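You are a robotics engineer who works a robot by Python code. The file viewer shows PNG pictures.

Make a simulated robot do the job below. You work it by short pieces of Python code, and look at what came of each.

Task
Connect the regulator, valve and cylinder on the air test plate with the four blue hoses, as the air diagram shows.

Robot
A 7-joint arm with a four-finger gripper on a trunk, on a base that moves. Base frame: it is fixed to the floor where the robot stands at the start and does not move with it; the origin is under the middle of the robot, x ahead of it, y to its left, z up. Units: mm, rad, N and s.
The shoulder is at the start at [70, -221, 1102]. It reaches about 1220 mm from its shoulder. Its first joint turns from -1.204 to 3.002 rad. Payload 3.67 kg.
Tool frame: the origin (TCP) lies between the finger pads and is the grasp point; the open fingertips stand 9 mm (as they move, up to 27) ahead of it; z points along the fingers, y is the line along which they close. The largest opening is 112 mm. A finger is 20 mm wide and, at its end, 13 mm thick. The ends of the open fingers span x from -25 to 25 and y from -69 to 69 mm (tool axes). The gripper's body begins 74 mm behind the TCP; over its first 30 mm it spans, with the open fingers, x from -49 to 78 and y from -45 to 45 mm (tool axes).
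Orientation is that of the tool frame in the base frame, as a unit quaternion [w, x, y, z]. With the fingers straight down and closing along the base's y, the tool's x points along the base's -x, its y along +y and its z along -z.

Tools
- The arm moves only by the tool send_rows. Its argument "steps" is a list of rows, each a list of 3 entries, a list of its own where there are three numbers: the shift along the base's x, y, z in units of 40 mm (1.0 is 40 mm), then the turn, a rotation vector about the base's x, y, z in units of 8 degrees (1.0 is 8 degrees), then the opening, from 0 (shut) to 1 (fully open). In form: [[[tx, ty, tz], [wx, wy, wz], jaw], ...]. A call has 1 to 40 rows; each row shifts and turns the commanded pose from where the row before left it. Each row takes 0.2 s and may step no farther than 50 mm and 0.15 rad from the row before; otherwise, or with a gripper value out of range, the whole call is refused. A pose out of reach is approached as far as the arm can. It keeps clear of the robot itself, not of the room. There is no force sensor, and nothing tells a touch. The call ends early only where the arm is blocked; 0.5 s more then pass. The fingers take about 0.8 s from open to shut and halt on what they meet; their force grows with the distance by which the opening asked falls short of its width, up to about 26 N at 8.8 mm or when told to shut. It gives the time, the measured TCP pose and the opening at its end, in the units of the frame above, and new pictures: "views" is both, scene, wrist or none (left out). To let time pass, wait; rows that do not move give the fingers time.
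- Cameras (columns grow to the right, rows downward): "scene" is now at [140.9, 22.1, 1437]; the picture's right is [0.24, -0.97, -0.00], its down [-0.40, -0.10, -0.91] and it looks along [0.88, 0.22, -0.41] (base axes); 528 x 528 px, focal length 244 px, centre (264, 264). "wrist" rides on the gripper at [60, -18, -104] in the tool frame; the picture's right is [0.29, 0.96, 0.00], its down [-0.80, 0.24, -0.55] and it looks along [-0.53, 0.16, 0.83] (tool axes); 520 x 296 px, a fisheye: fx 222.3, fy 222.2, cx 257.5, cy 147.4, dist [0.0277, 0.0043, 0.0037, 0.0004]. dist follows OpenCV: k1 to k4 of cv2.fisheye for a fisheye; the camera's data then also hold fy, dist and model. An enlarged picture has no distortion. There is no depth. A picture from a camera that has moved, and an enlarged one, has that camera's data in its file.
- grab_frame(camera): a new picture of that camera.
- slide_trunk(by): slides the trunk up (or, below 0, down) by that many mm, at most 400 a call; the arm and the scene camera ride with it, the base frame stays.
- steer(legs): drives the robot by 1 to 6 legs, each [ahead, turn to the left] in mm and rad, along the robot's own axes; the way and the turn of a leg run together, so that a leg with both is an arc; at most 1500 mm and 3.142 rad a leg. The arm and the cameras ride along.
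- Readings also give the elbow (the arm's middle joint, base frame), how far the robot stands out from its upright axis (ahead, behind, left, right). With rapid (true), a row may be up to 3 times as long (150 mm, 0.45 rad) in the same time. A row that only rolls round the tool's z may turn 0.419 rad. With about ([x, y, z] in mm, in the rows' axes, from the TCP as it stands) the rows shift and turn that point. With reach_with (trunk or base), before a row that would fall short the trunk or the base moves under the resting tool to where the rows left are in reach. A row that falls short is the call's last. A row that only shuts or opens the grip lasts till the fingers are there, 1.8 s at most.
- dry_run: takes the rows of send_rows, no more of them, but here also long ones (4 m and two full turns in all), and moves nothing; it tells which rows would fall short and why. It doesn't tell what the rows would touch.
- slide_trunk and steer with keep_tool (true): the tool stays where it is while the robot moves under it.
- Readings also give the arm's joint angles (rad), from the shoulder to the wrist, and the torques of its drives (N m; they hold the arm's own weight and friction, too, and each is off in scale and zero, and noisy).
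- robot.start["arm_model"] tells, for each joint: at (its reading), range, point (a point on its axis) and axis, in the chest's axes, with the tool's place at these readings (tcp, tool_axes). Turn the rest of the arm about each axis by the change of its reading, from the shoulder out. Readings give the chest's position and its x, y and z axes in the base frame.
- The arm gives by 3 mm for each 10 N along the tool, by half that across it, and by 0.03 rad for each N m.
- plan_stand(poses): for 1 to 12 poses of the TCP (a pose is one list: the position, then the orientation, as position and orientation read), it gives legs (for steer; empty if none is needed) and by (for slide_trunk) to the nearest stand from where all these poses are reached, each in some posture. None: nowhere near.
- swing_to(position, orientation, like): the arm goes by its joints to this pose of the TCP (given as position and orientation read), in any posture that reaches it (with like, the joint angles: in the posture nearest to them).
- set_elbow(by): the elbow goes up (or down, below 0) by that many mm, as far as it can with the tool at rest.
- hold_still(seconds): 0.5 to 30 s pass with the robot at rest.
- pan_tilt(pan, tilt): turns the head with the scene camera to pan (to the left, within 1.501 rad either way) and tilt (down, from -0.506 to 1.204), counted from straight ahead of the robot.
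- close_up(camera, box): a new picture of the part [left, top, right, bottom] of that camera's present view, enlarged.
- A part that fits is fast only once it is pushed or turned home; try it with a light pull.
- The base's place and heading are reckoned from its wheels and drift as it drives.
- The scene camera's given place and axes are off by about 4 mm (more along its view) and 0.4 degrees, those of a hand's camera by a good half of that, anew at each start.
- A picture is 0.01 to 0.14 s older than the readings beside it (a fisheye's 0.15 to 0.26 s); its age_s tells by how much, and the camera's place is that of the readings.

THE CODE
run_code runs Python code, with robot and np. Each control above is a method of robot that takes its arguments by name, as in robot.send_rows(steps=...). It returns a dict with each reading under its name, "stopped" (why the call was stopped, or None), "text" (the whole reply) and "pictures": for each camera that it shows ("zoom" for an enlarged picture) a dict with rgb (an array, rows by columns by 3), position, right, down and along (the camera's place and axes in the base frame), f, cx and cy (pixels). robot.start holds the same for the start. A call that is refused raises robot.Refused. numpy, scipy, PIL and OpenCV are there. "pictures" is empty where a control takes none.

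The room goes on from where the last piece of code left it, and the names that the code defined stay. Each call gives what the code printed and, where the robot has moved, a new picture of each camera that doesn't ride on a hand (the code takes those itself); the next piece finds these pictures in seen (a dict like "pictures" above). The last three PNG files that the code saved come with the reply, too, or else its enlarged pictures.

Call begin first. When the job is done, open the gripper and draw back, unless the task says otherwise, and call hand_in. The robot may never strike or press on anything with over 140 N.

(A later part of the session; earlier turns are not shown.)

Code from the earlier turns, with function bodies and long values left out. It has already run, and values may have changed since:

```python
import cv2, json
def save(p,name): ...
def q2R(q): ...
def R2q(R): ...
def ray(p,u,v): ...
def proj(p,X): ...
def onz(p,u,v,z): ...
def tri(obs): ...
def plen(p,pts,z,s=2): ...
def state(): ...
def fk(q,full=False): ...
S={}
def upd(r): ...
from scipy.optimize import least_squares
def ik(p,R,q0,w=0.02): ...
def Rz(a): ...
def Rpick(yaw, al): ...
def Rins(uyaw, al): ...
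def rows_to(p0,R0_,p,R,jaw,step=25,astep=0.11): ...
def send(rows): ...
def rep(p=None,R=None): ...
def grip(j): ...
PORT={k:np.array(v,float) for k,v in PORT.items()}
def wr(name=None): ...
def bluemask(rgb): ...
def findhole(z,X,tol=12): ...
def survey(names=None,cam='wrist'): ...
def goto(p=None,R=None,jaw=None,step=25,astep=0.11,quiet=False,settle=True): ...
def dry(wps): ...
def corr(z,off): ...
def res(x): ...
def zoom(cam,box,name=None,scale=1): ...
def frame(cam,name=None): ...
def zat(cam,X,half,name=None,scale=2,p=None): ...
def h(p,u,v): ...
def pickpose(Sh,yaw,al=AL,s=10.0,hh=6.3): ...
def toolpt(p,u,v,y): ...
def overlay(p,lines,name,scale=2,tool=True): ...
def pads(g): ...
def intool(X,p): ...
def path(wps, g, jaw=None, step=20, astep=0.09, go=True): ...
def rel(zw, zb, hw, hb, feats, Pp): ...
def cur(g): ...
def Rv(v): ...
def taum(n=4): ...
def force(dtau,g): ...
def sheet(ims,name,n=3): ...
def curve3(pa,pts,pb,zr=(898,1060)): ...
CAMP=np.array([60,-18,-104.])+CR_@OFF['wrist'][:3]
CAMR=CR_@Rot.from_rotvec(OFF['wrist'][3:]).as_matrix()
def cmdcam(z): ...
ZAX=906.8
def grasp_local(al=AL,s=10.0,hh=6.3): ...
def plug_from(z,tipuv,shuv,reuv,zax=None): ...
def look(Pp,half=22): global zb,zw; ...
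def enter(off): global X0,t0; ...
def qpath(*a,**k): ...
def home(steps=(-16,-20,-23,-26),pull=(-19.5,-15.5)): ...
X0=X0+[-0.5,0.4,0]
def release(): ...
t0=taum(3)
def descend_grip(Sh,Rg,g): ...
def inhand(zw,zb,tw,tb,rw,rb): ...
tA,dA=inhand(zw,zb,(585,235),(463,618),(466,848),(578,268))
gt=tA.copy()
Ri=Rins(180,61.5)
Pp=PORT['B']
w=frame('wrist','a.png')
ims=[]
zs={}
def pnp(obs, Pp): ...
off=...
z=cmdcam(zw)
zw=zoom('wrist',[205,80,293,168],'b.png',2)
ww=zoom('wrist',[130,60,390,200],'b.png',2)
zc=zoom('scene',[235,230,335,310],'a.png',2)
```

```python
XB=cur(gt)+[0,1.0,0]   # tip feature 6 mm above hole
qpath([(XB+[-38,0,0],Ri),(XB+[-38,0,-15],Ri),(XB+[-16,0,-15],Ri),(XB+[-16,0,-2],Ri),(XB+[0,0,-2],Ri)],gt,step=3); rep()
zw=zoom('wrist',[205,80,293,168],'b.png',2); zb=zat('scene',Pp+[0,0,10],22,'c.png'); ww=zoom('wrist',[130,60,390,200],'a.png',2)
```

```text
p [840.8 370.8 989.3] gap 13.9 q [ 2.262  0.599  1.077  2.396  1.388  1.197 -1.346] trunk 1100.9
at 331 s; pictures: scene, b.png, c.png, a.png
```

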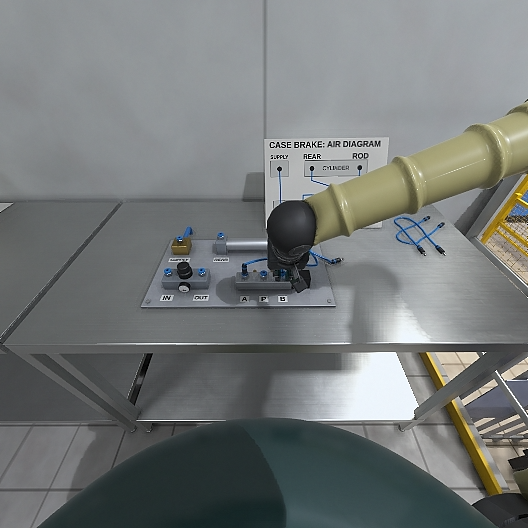

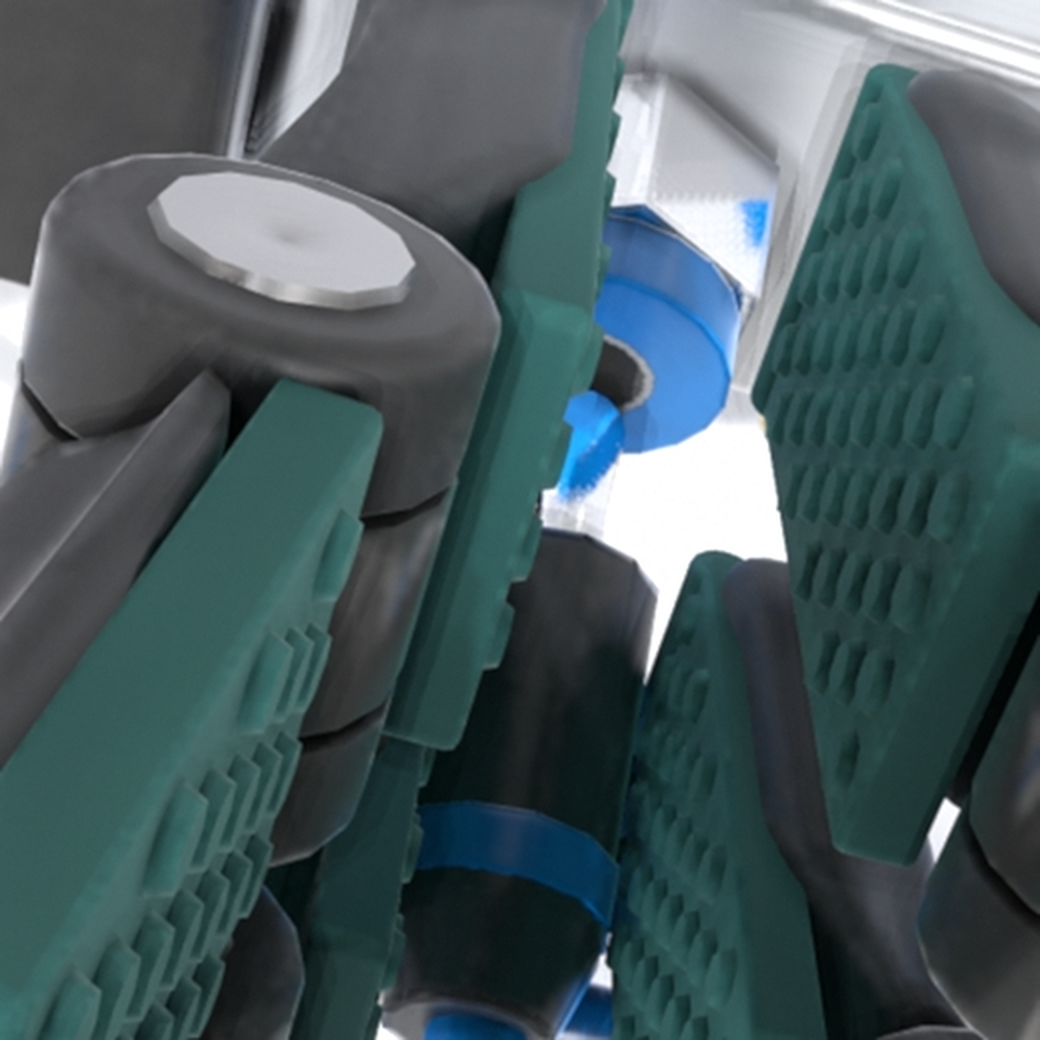

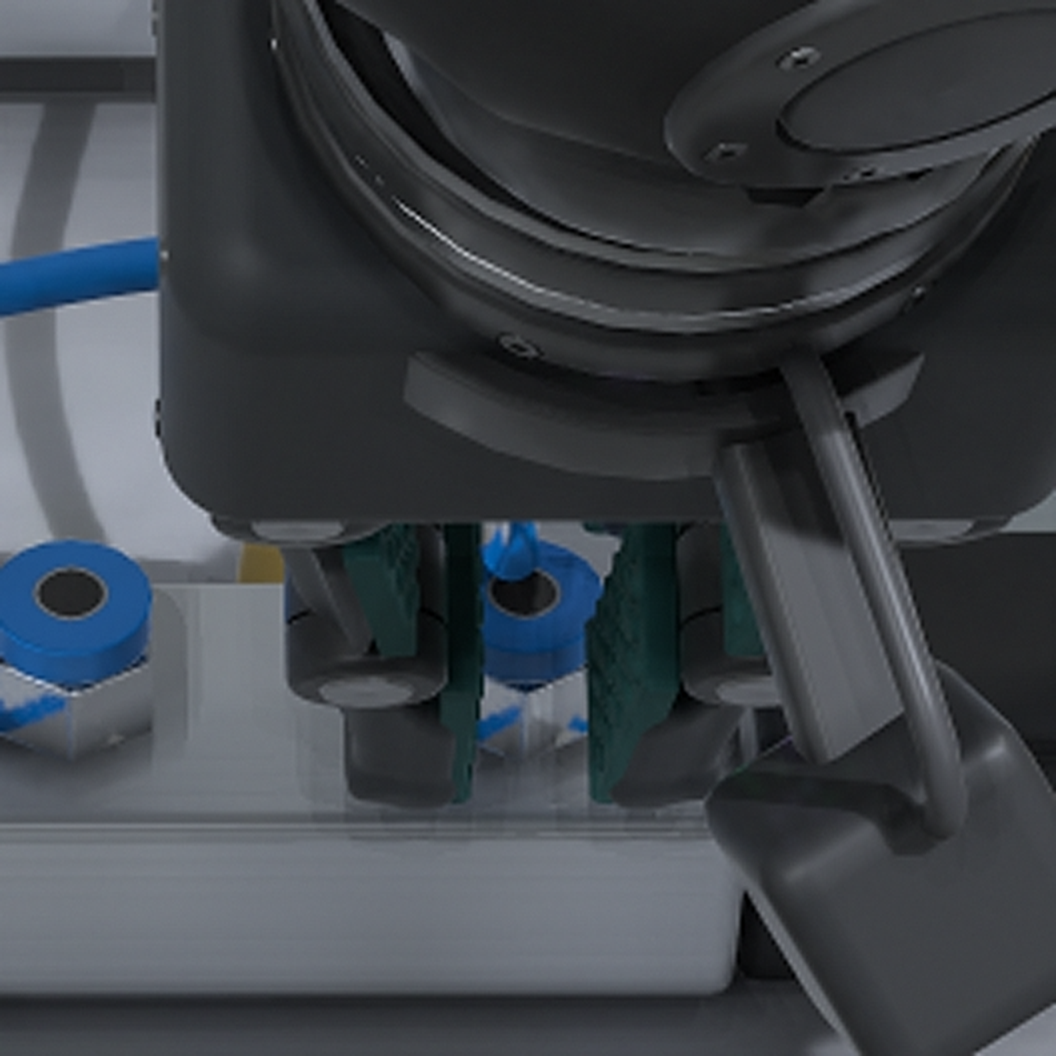

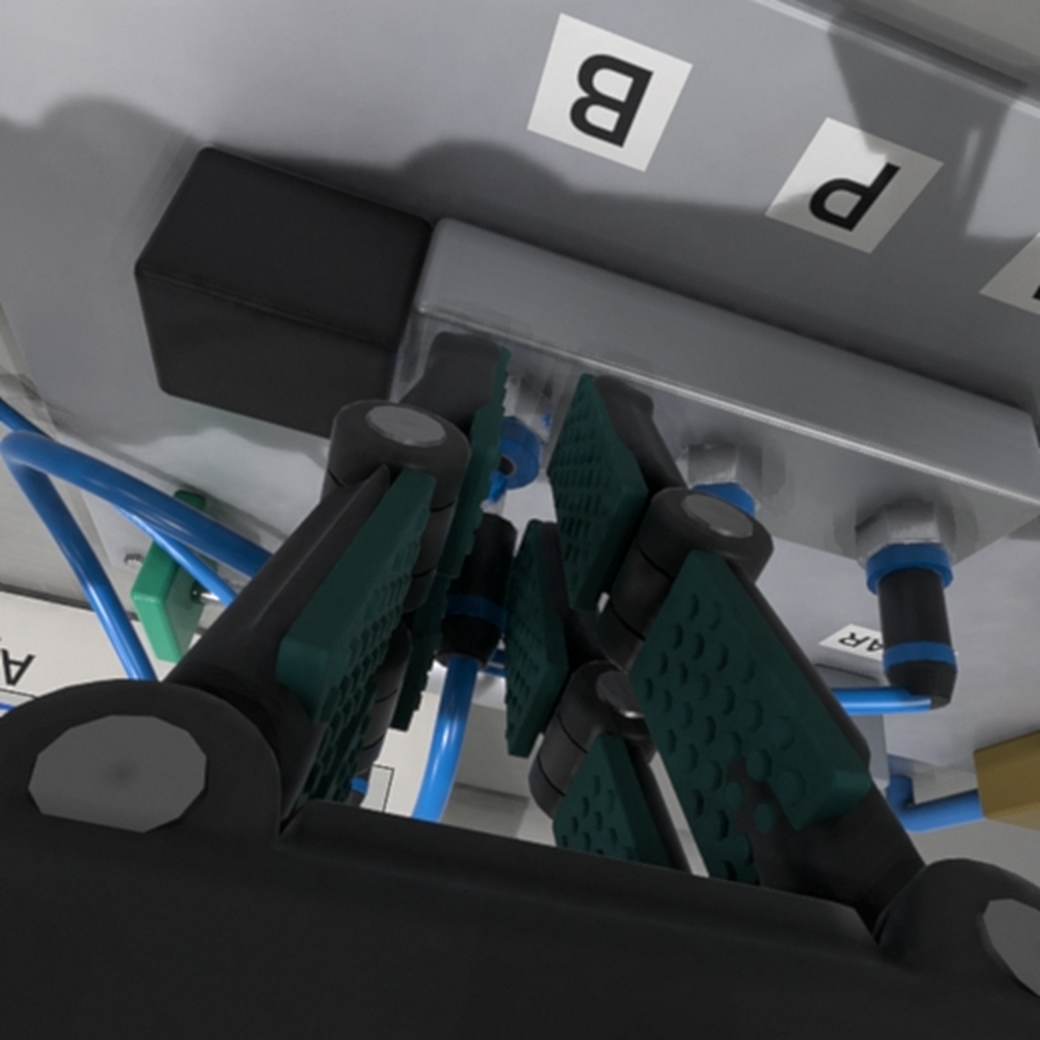

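```python
def enter(X):
    global X0,t0
    X0=np.array(X,float); qpath([(X0+[0,0,-2.5],Ri)],gt,step=1); t0=taum(3)
    for dz in (-6,-9,-12):
        qpath([(X0+[0,0,dz],Ri)],gt,step=1.5); F=force(taum(3)-t0,gt); print(dz,'F',F,S['p']-S['pc'])
        if F[2]>5: print('early force'); return False
    return True
enter(XB); look(Pp)
```

```text
-6 F [-0.113  0.249  6.77 ] [-0.576 -0.288  2.626]
early force
at 335 s; pictures: scene, b.png, c.png
```

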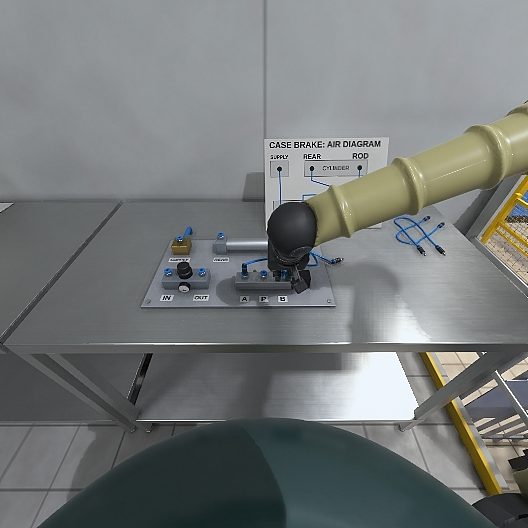

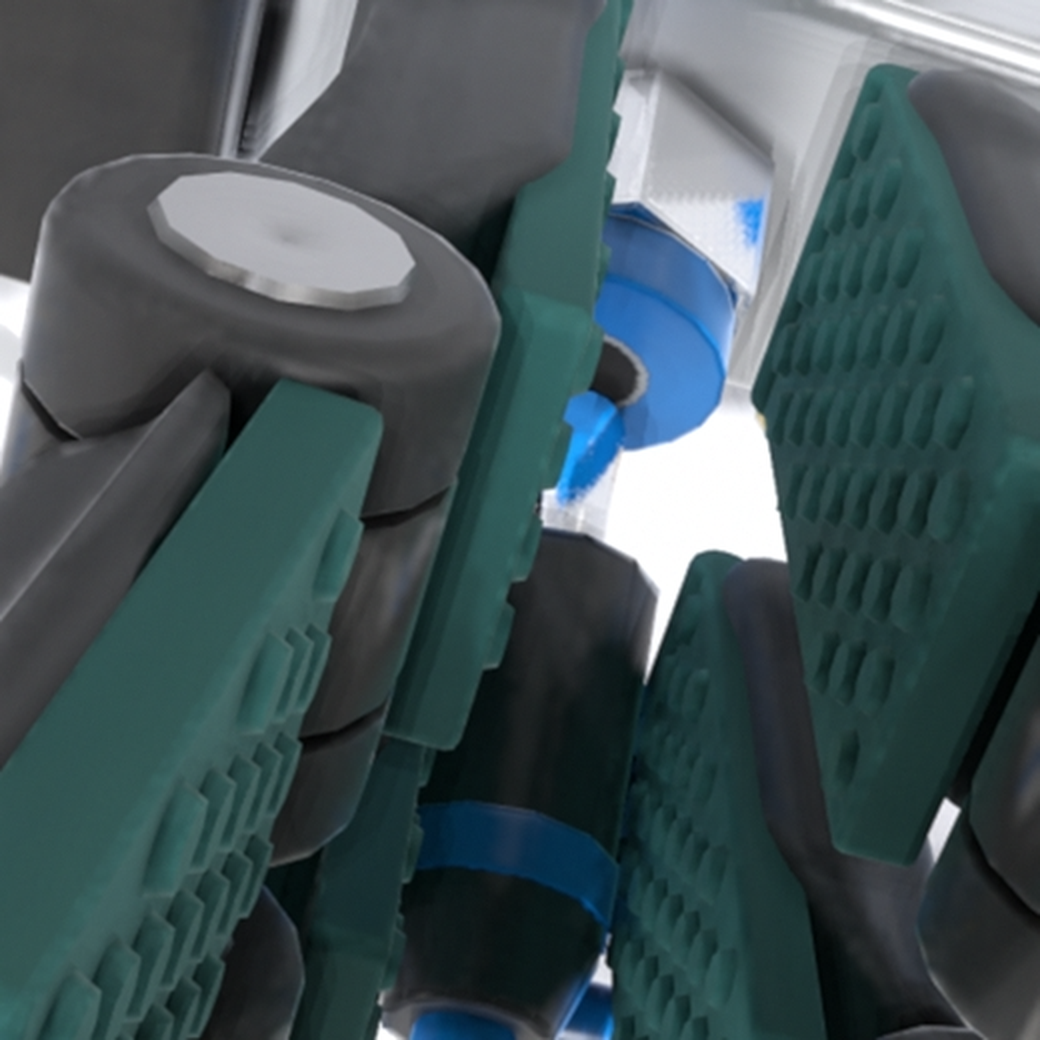

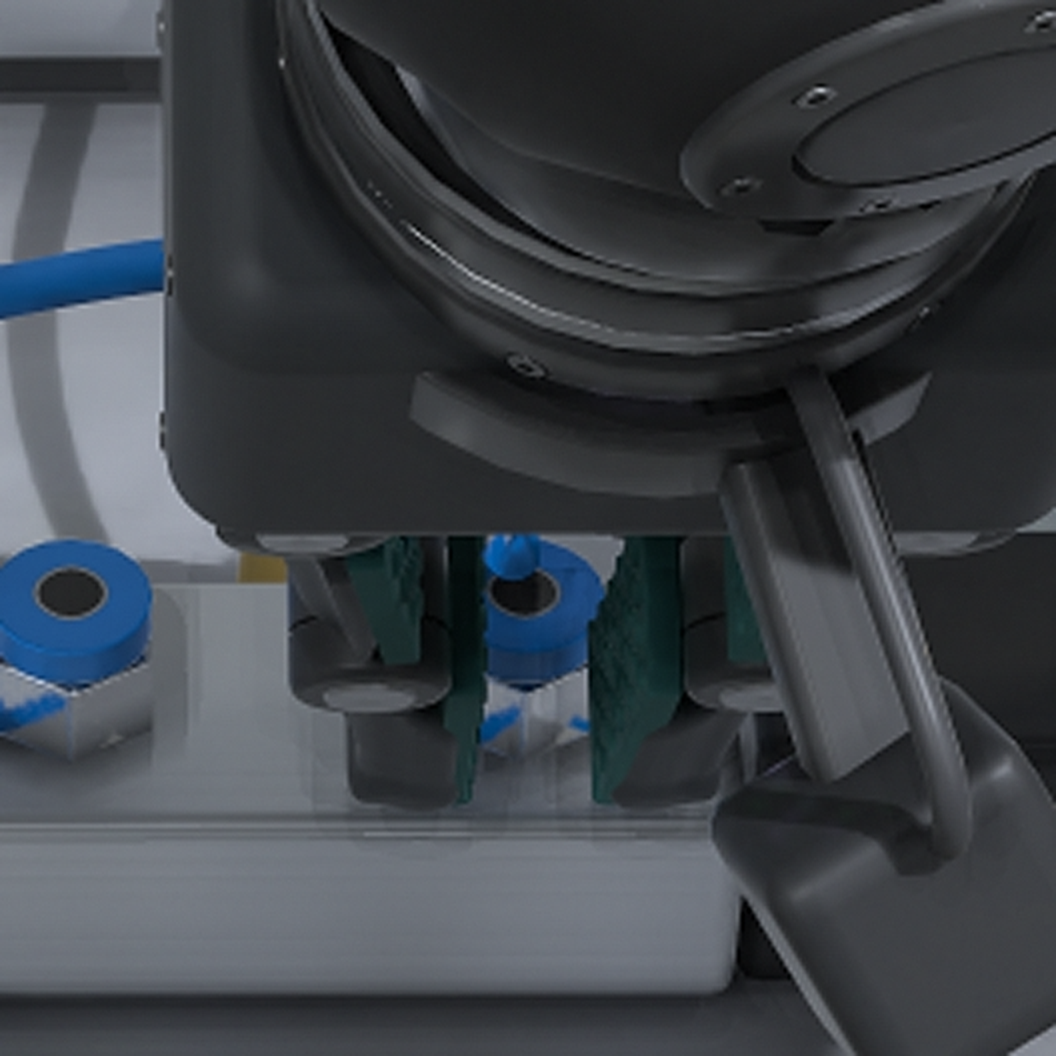

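```python
qpath([(XB+[0,0,1],Ri),(XB+[-3.0,-0.7,1],Ri),(XB+[-3.0,-0.7,-0.5],Ri)],gt,step=1.5)
look(Pp); sheet([zw['rgb'],zb['rgb']],'a.png',2)
XB=XB+[-3.0,-0.7,1.0]
enter(XB); look(Pp)
```

```text
-6 F [-2.255 -0.823  2.081] [-0.676 -0.288 -0.374]
-9 F [-3.285 -1.835  4.661] [-0.876  0.212 -0.774]
-12 F [-0.225 -1.656  2.687] [-1.276 -0.888  2.026]
at 345 s; pictures: scene, a.png, b.png, c.png
```

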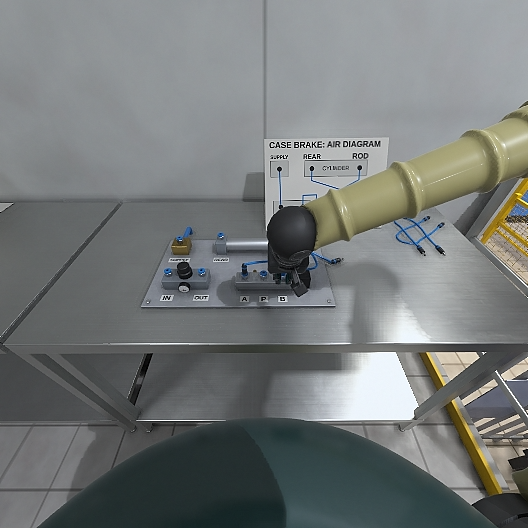

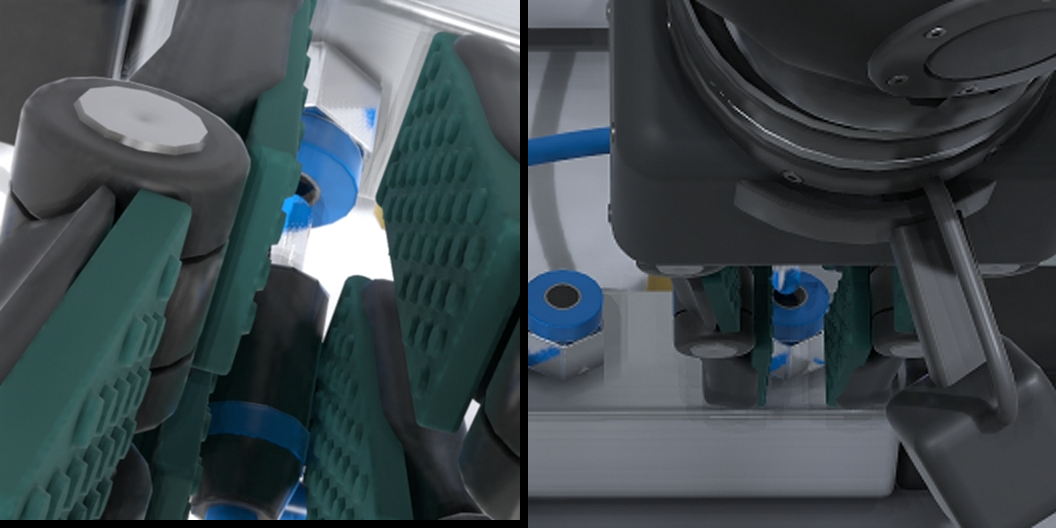

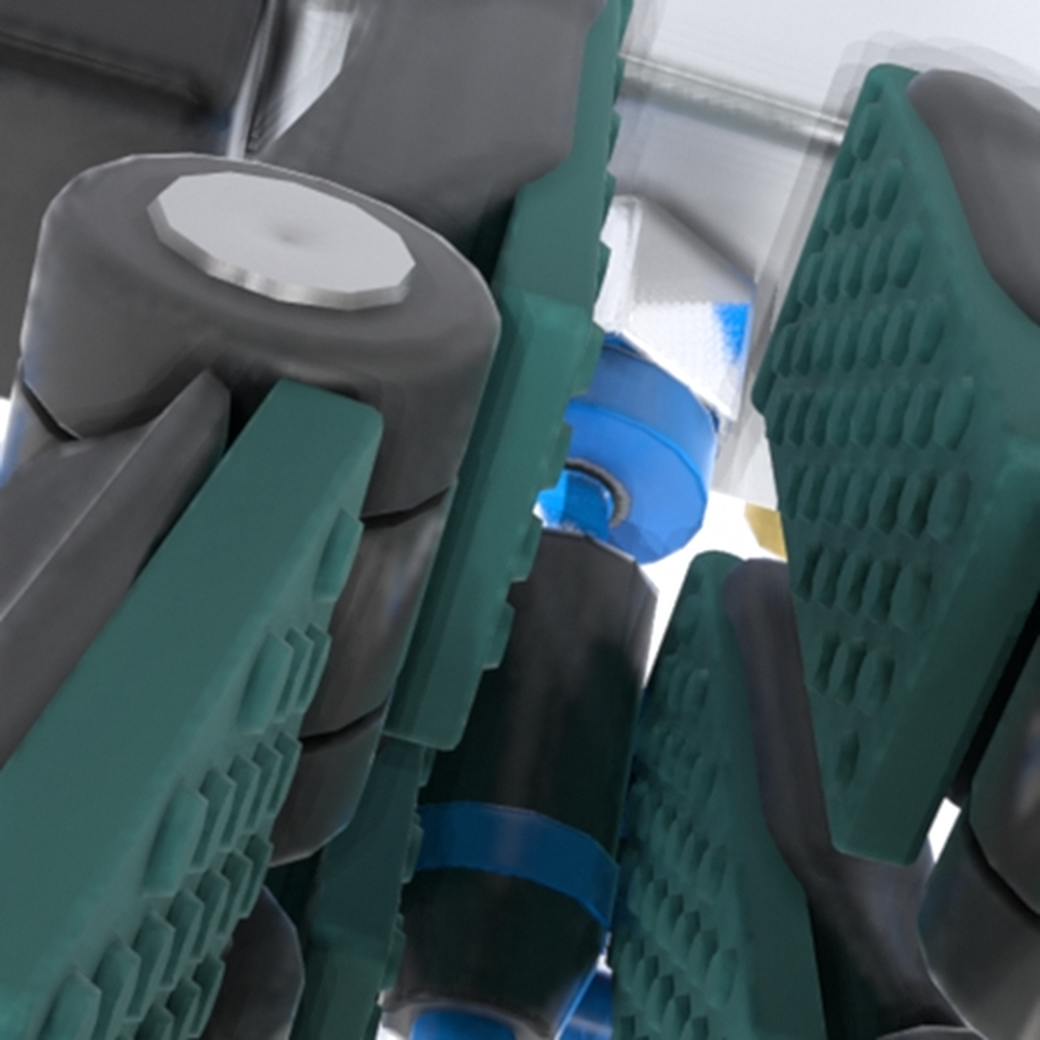

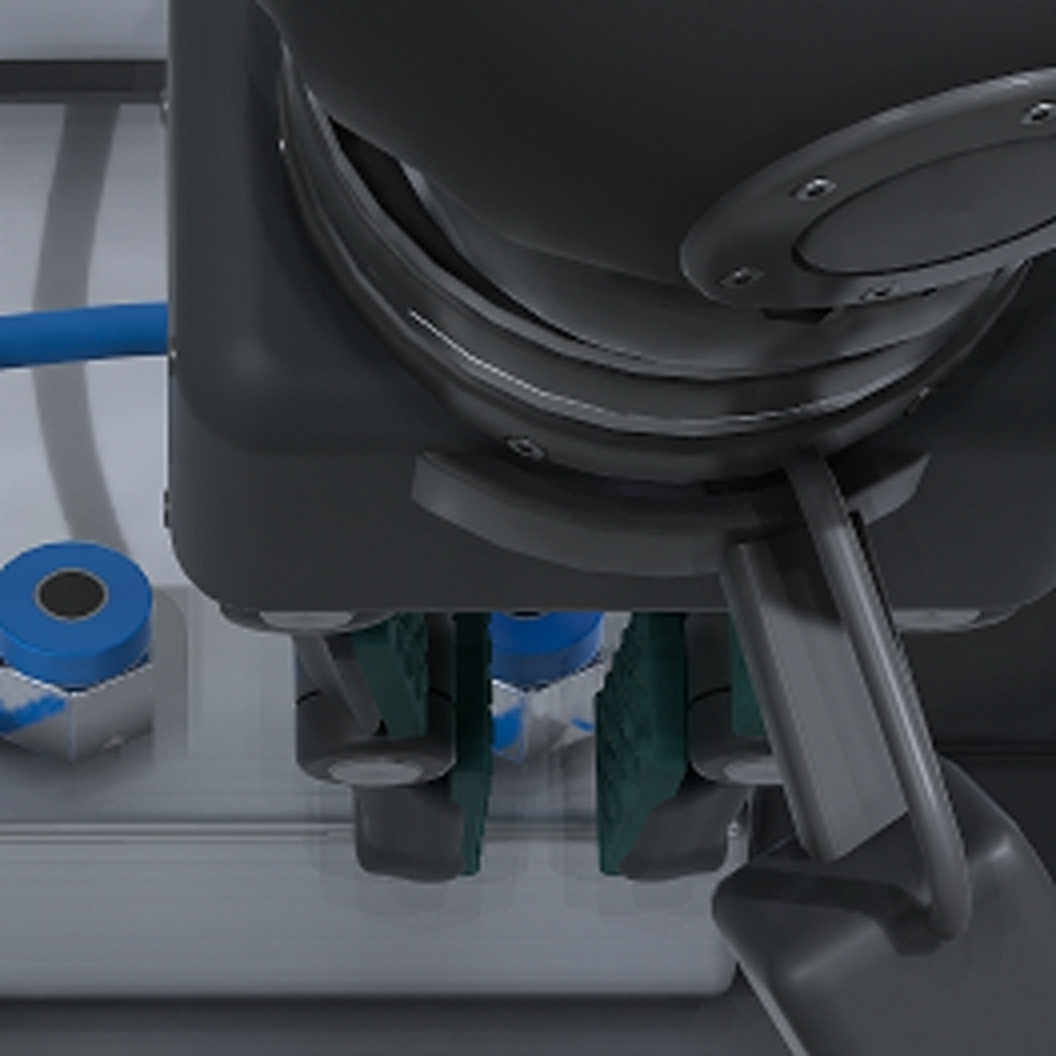

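```python
def home():
    ims=[]
    def at(dz,pic=True):
        qpath([(X0+[0,0,dz],Ri)],gt,step=1.5); F=force(taum(3)-t0,gt); print(dz,'F',F,'z',S['p'][2],'gap',S['gap'])
        if pic: ims.append(zoom('wrist',[225,105,275,165])['rgb'])
        return F
    for dz in (-16,-20,-23,-26,-28,-30):
        F=at(dz,dz<=-20)
        if F[2]>15 and dz<=-23: break
    dn=dz+F[2]/1.75     # about neutral
    at(round(dn+2.0,1)); at(dz)
    qpath([(X0+[0,0,dn-1.5],Ri)],gt,step=1.5)
    sheet(ims,'a.png')
X0=X0+[-0.3,-0.3,0]
home()
```

```text
-16 F [-2.709 -1.917  7.792] z 980.6 gap 13.9
-20 F [-2.368 -0.498  9.97 ] z 976.9 gap 13.9
-23 F [-2.1   -0.334 12.448] z 974.3 gap 13.9
-26 F [-2.122 -3.021 18.344] z 974.0 gap 13.9
-13.5 F [ -4.098   0.534 -10.616] z 976.0 gap 13.9
-26 F [-5.283 -3.194 16.426] z 975.1 gap 13.9
at 361 s; pictures: scene, a.png
```

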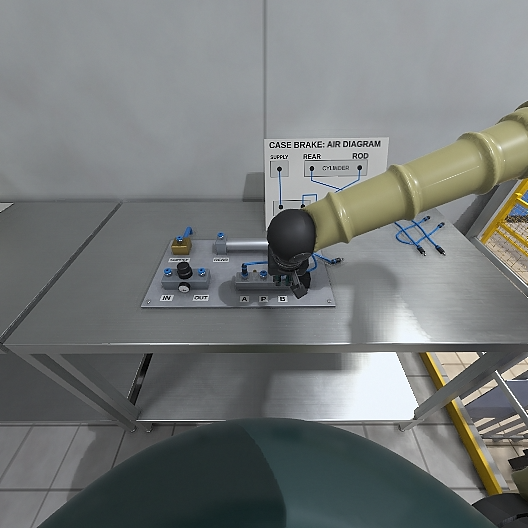

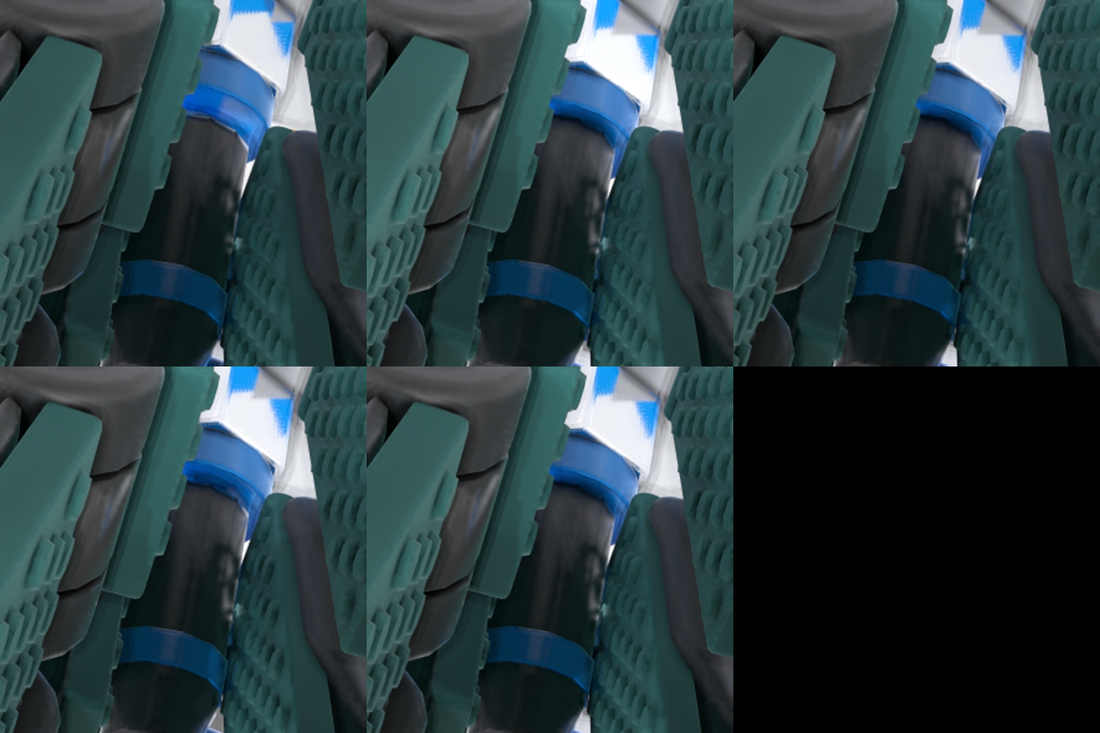

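```python
qpath([(X0+[0,0,-25],Ri),(X0+[0,0,-19.5],Ri)],gt,step=1.5)
def home():
    ims=[]
    def at(dz,pic=True):
        qpath([(X0+[0,0,dz],Ri)],gt,step=1.5); F=force(taum(3)-t0,gt); print(dz,'F',F,'z',S['p'][2],'gap',S['gap'])
        if pic: ims.append(zoom('wrist',[225,105,275,165])['rgb'])
        return F
    for dz in (-16,-20,-23,-26,-28,-30):
        F=at(dz,dz<=-20)
        if F[2]>15 and dz<=-23: break
    dn=dz+F[2]/2.2     # about neutral
    at(round(dn+2.0,1)); at(dz)
    qpath([(X0+[0,0,dn-2],Ri)],gt,step=1.5)
    sheet(ims,'a.png')
release()
goto([800,250,1150],Rpick(150,0),jaw=0.5); goto([900,170,1110],Rpick(100,0))
w=frame('wrist','b.png'); zc=zoom('scene',[220,180,380,340],'a.png',2)
```

```text
gap 26.7
p [ 802.9  370.6 1079.6] gap 26.7 q [ 2.4    0.644  1.19   2.412  1.614  1.26  -1.429] trunk 1102.1 err [-1.701  0.812  1.208] [-0.    -0.351  0.   ]
p [ 800.7  247.5 1148.9] gap 56.0 q [ 2.454  0.88   1.166  2.18   2.176  1.529 -1.443] trunk 1101.4 err [ 0.7 -2.5 -1.1] [ 0.132 -0.391 -0.018]
p [ 899.4  168.4 1108.2] gap 56.0 q [ 2.457  0.894  0.948  2.007  2.084  1.48  -0.827] trunk 1101.4 err [-0.6 -1.6 -1.8] [-0.249  0.06  -0.022]
at 372 s; pictures: scene, b.png, a.png
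```

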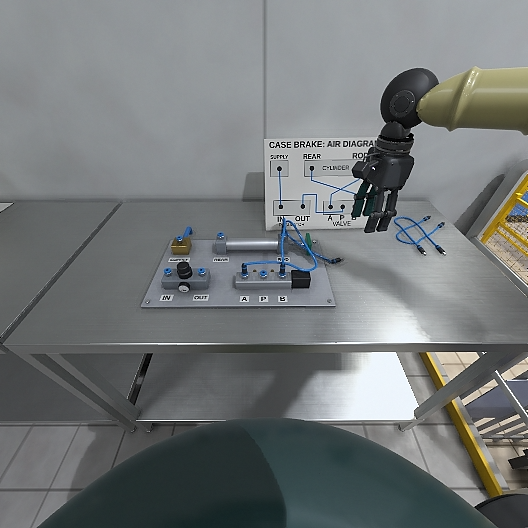

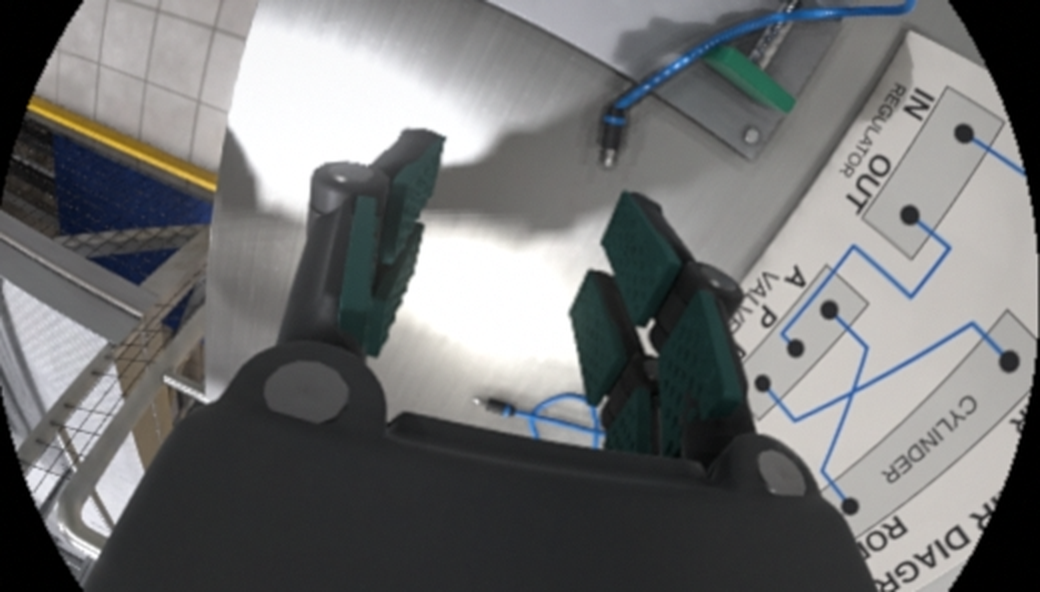

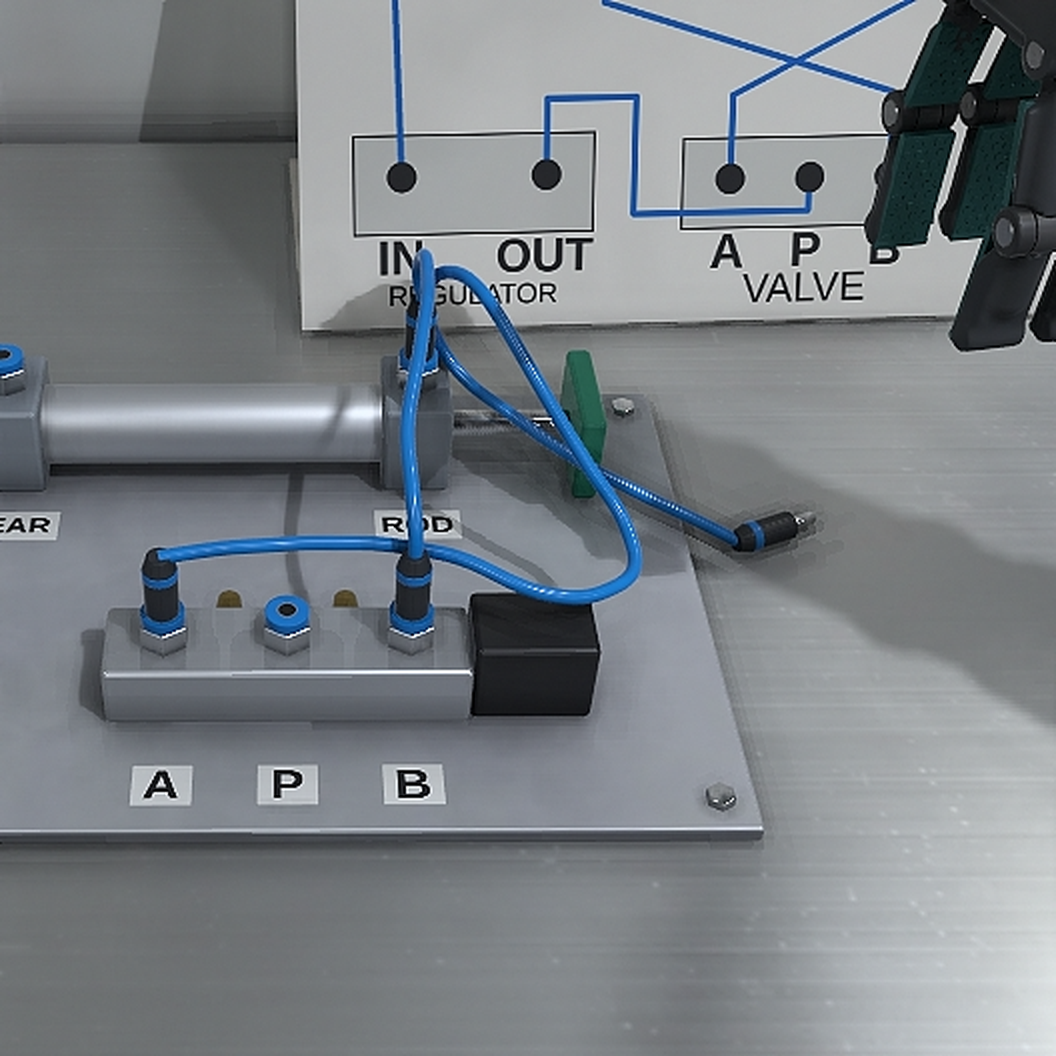

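```python
goto([960,290,1190],Rpick(80,15),jaw=1.0)
w=frame('wrist'); ww=zat('wrist',[980,310,990],70,'b.png',p=w); zc=zoom('scene',[255,200,355,300],'a.png',2)
```

```text
p [ 960.5  289.6 1190.3] gap 111.8 q [ 2.426  0.721  1.045  1.805  2.304  1.316 -0.51 ] trunk 1101.4 err [ 0.5 -0.4  0.3] [-0.474  0.036  0.093]
at 374 s; pictures: scene, b.png, a.png
```

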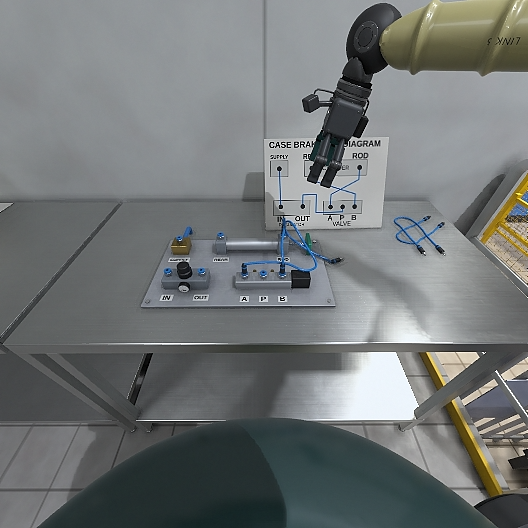

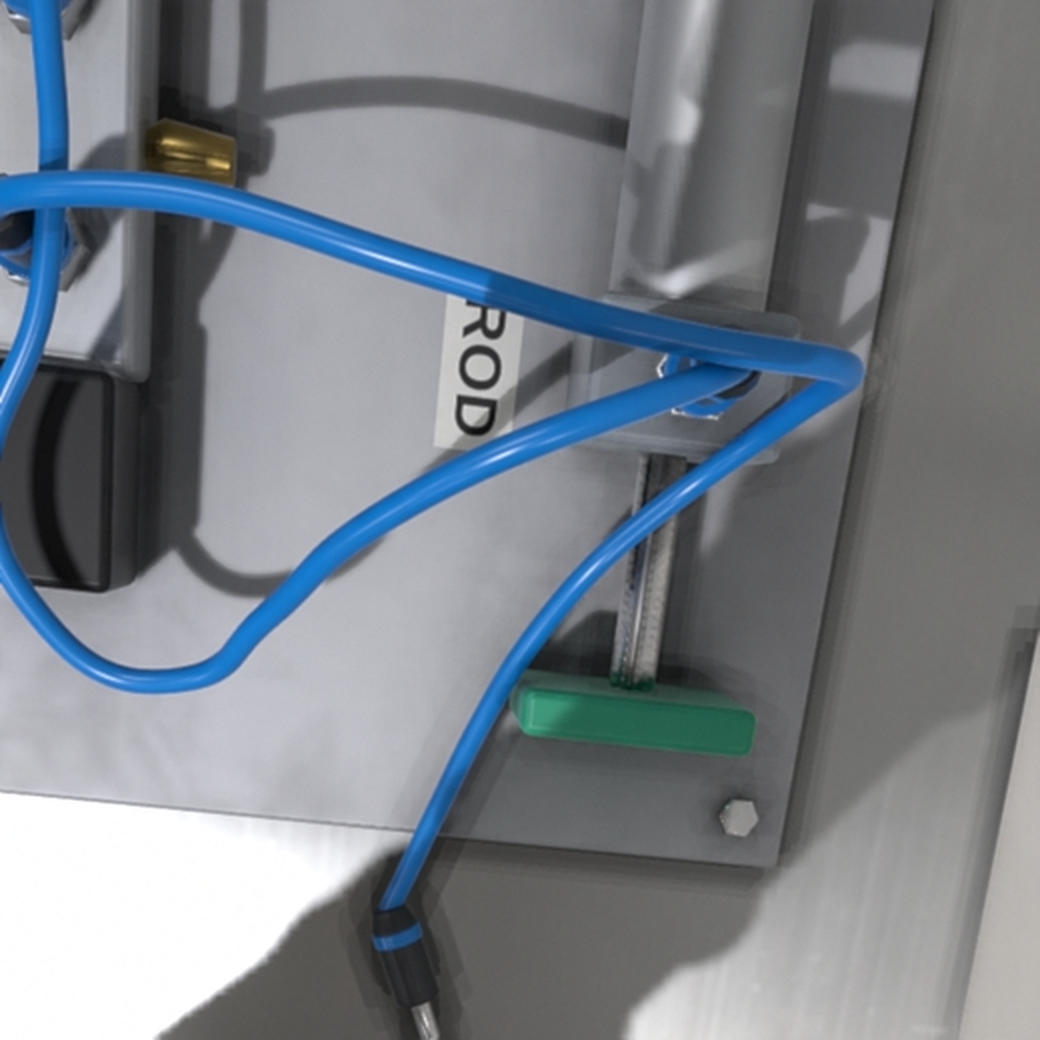

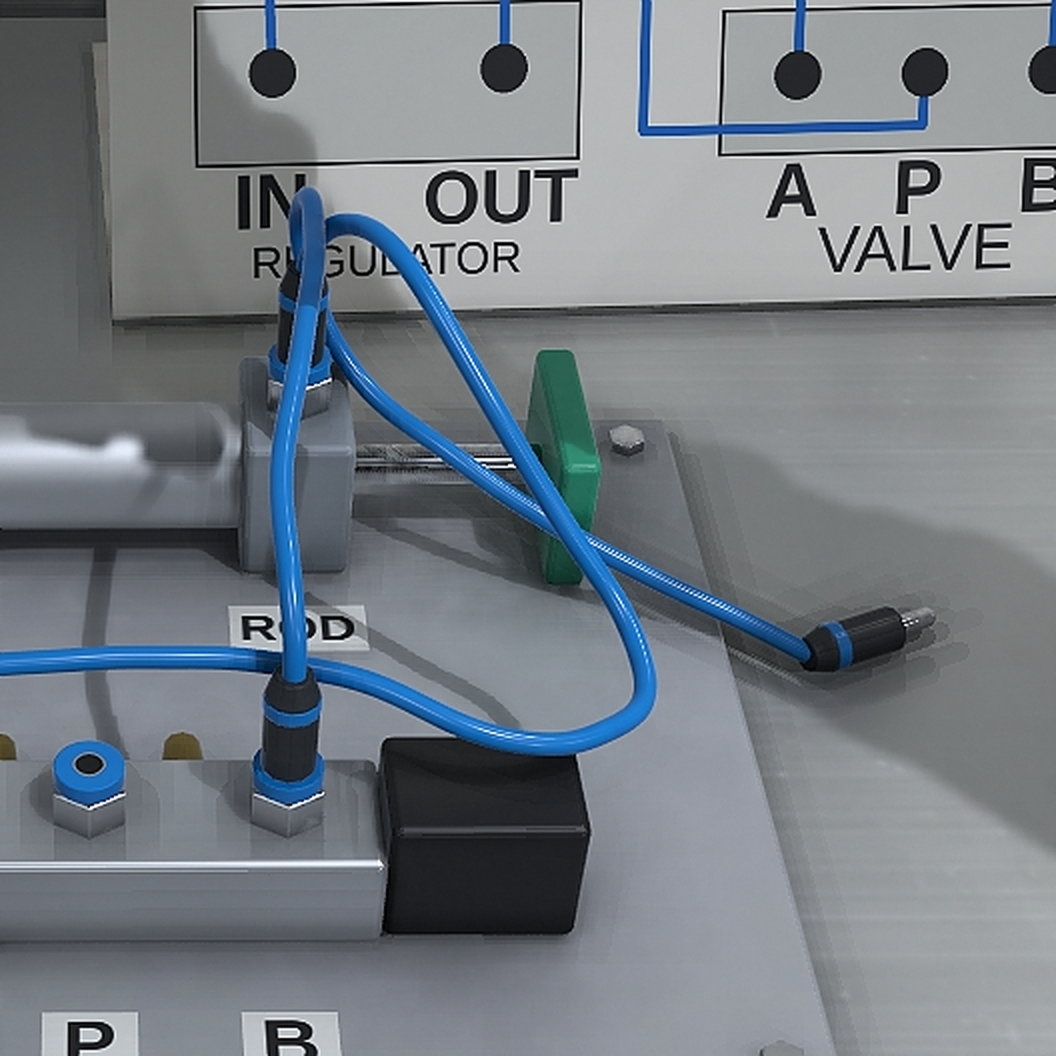

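```python
Sh,yaw=plug_from(zc,(932,616),(898,628),(806,652))
g0,_=grasp_local(0,12,5.8); Rg=Rpick(yaw,0)
qpath([([950,170,1120],Rpick(10,0)),(Sh+[0,0,130],Rg),(Sh+[0,0,30],Rg)],g0,jaw=0.26); rep()
zw=cmdcam(zat('wrist',Sh,50,'b.png'))
```

```text
tip [976.165 173.694 906.8  ] sh [970.846 184.929 906.8  ] rear [960.376 214.021 906.8  ] yaw -68.61771368453232 len 12.430503808820436 30.91860647429394
p [979.8 175.6 955.4] gap 28.8 q [2.524 0.456 0.342 1.909 2.381 0.866 1.789] trunk 1101.4
at 382 s; pictures: scene, b.png
```

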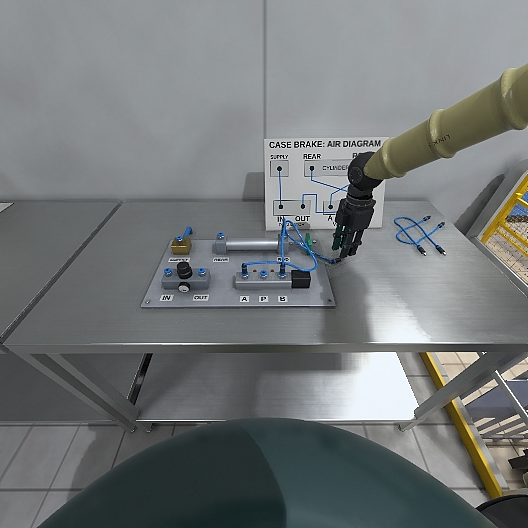

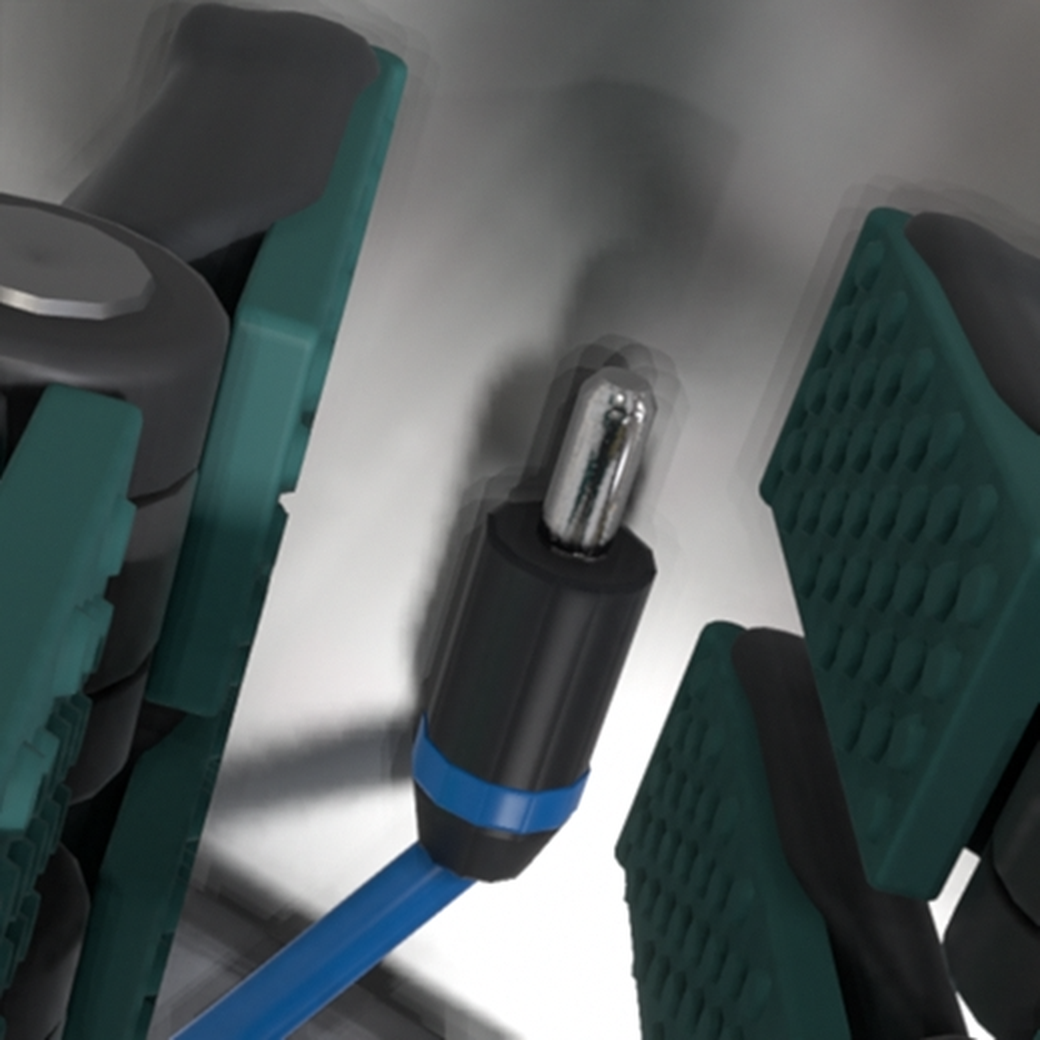

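```python
Sh,yaw=plug_from(zw,(622,378),(572,545),(482,850))
w=frame('wrist','b.png'); zs_=zoom('scene',[255,125,400,270],'a.png',2)
```

```text
tip [968.333 170.221 906.8  ] sh [962.475 183.305 906.8  ] rear [950.139 210.591 906.8  ] yaw -65.7390501029909 len 14.335613247157719 29.9444384379946
at 382 s; pictures: b.png, a.png
```

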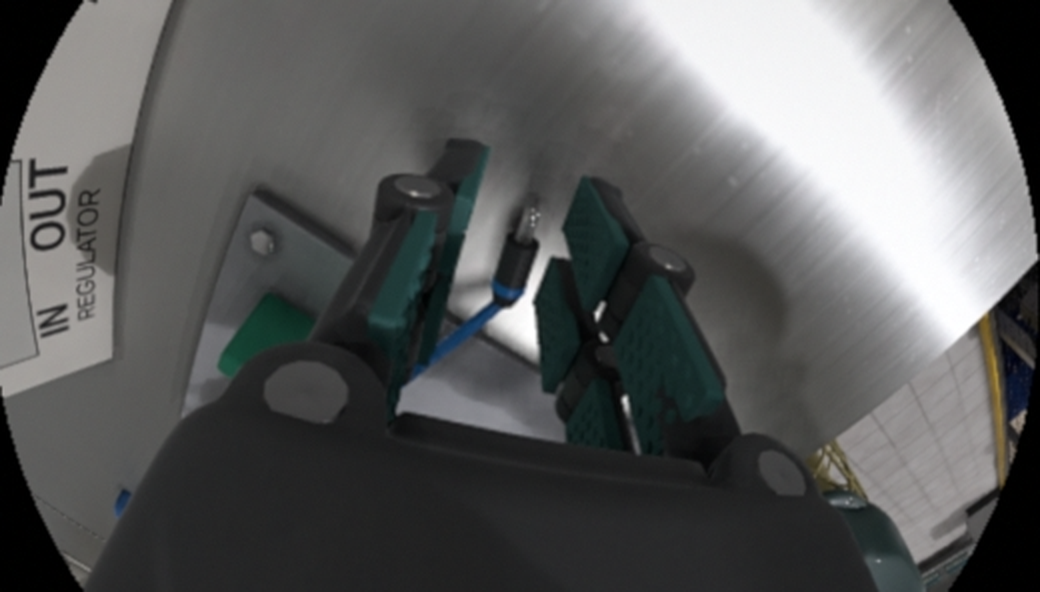

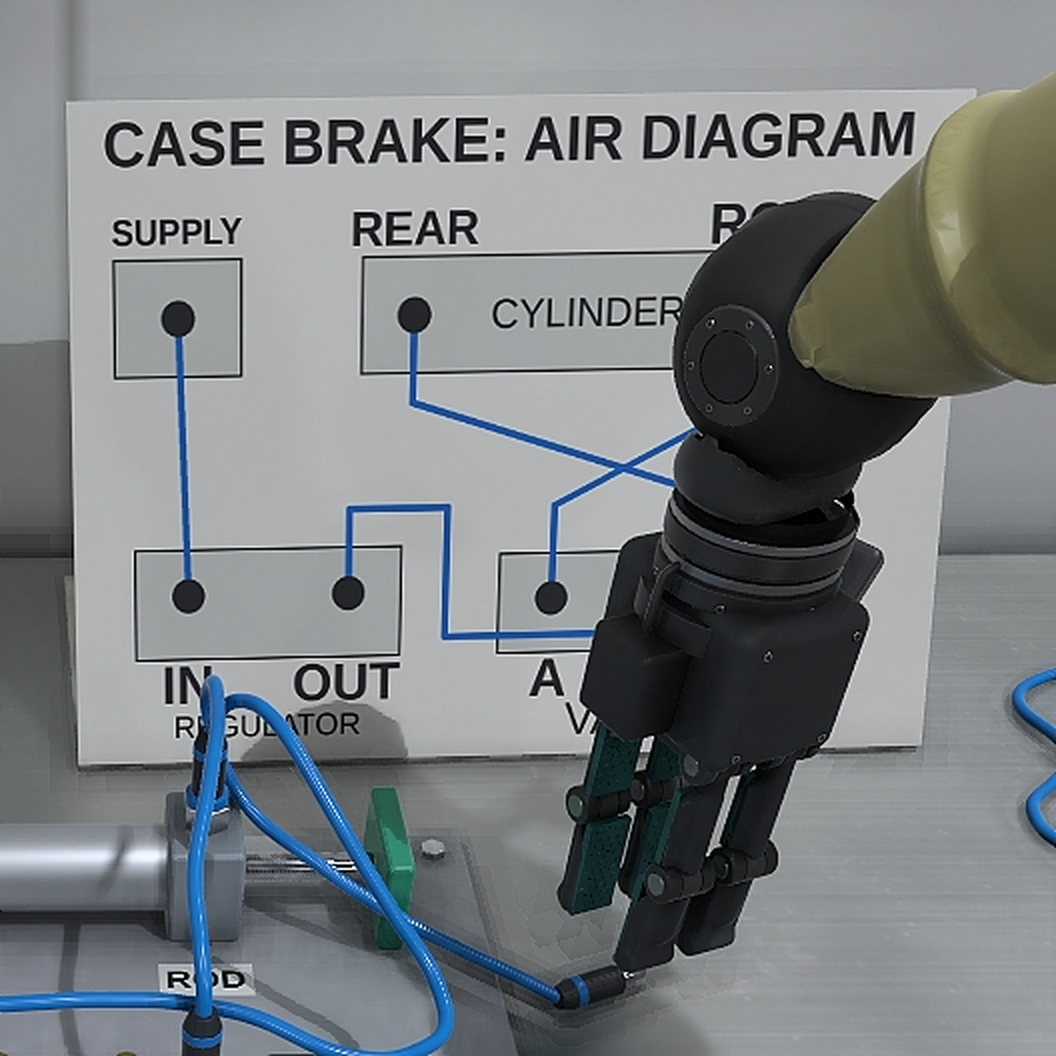

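```python
bl=onz(zs_,78/2,764/2,902); br=onz(zs_,915/2,745/2,902); print(bl,br,np.linalg.norm(bl-br))
for z in (1100,1130,1150,1170,1190):
    a=onz(zs_,66/2,101/2,z); b=onz(zs_,976/2,90/2,z); print(z,a,b,np.linalg.norm(a-b))
```

```text
[1137.686  414.837  902.   ] [1153.882   -6.061  902.   ] 421.20884056176715
1100 [1520.102  420.923 1100.   ] [1539.301 -113.065 1100.   ] 534.3331524351655
1130 [1411.668  420.767 1130.   ] [1428.997  -61.217 1130.   ] 482.295151322283
1150 [1339.378  420.663 1150.   ] [1355.461  -26.651 1150.   ] 447.6031505803613
1170 [1267.088  420.558 1170.   ] [1281.924    7.914 1170.   ] 412.9111498384396
1190 [1194.798  420.454 1190.   ] [1208.388   42.479 1190.   ] 378.2191490965179
at 382 s; pictures: none, as the robot has not moved
```

```python
Rg=Rpick(yaw,0)
def down_to(Sh,Rg,g,dzs=(3,1,-1)):
    qpath([(Sh+[0,0,20],Rg),(Sh+[0,0,8],Rg)],g,step=6); t0=taum(3)
    for dz in dzs:
        qpath([(Sh+[0,0,dz],Rg)],g,step=2); F=force(taum(2)-t0,g); print(dz,'F',F,S['p']-S['pc'])
        if F[2]>2.5: break
    return dz
dz=down_to(Sh,Rg,g0); grip(0)
qpath([(Sh+[0,-5,10],Rg),([1020,165,ZAX+10],Rpick(-30,0)),([1070,178,ZAX+10],Rpick(-8,0)),([1070,178,ZAX+dz+0.5],Rpick(-8,0))],g0,step=6,astep=0.07); rep()
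grip(0.24); goto(S['pc']+[0,0,50],step=10)
zw=cmdcam(zat('wrist',[1065,180,ZAX],60,'b.png')); zc=zoom('scene',[255,200,375,320],'a.png',2)
```

```text
3 F [ 0.091  0.072 -0.264] [ 1.313 -0.422 -0.4  ]
1 F [-0.112  1.089 -0.385] [ 0.513 -0.622  0.7  ]
-1 F [-0.835  0.907  3.39 ] [0.113 0.778 0.3  ]
gap 13.9
p [1082.3  177.7  927.3] gap 13.9 q [2.253 0.534 0.595 1.63  2.211 1.059 0.766] trunk 1101.1
gap 26.4
p [1082.8  178.9  976. ] gap 26.9 q [2.302 0.541 0.618 1.613 2.241 1.129 0.749] trunk 1101.0 err [-0.435  0.135 -1.2  ] [0.146 0.449 0.09 ]
at 397 s; pictures: scene, b.png, a.png
```

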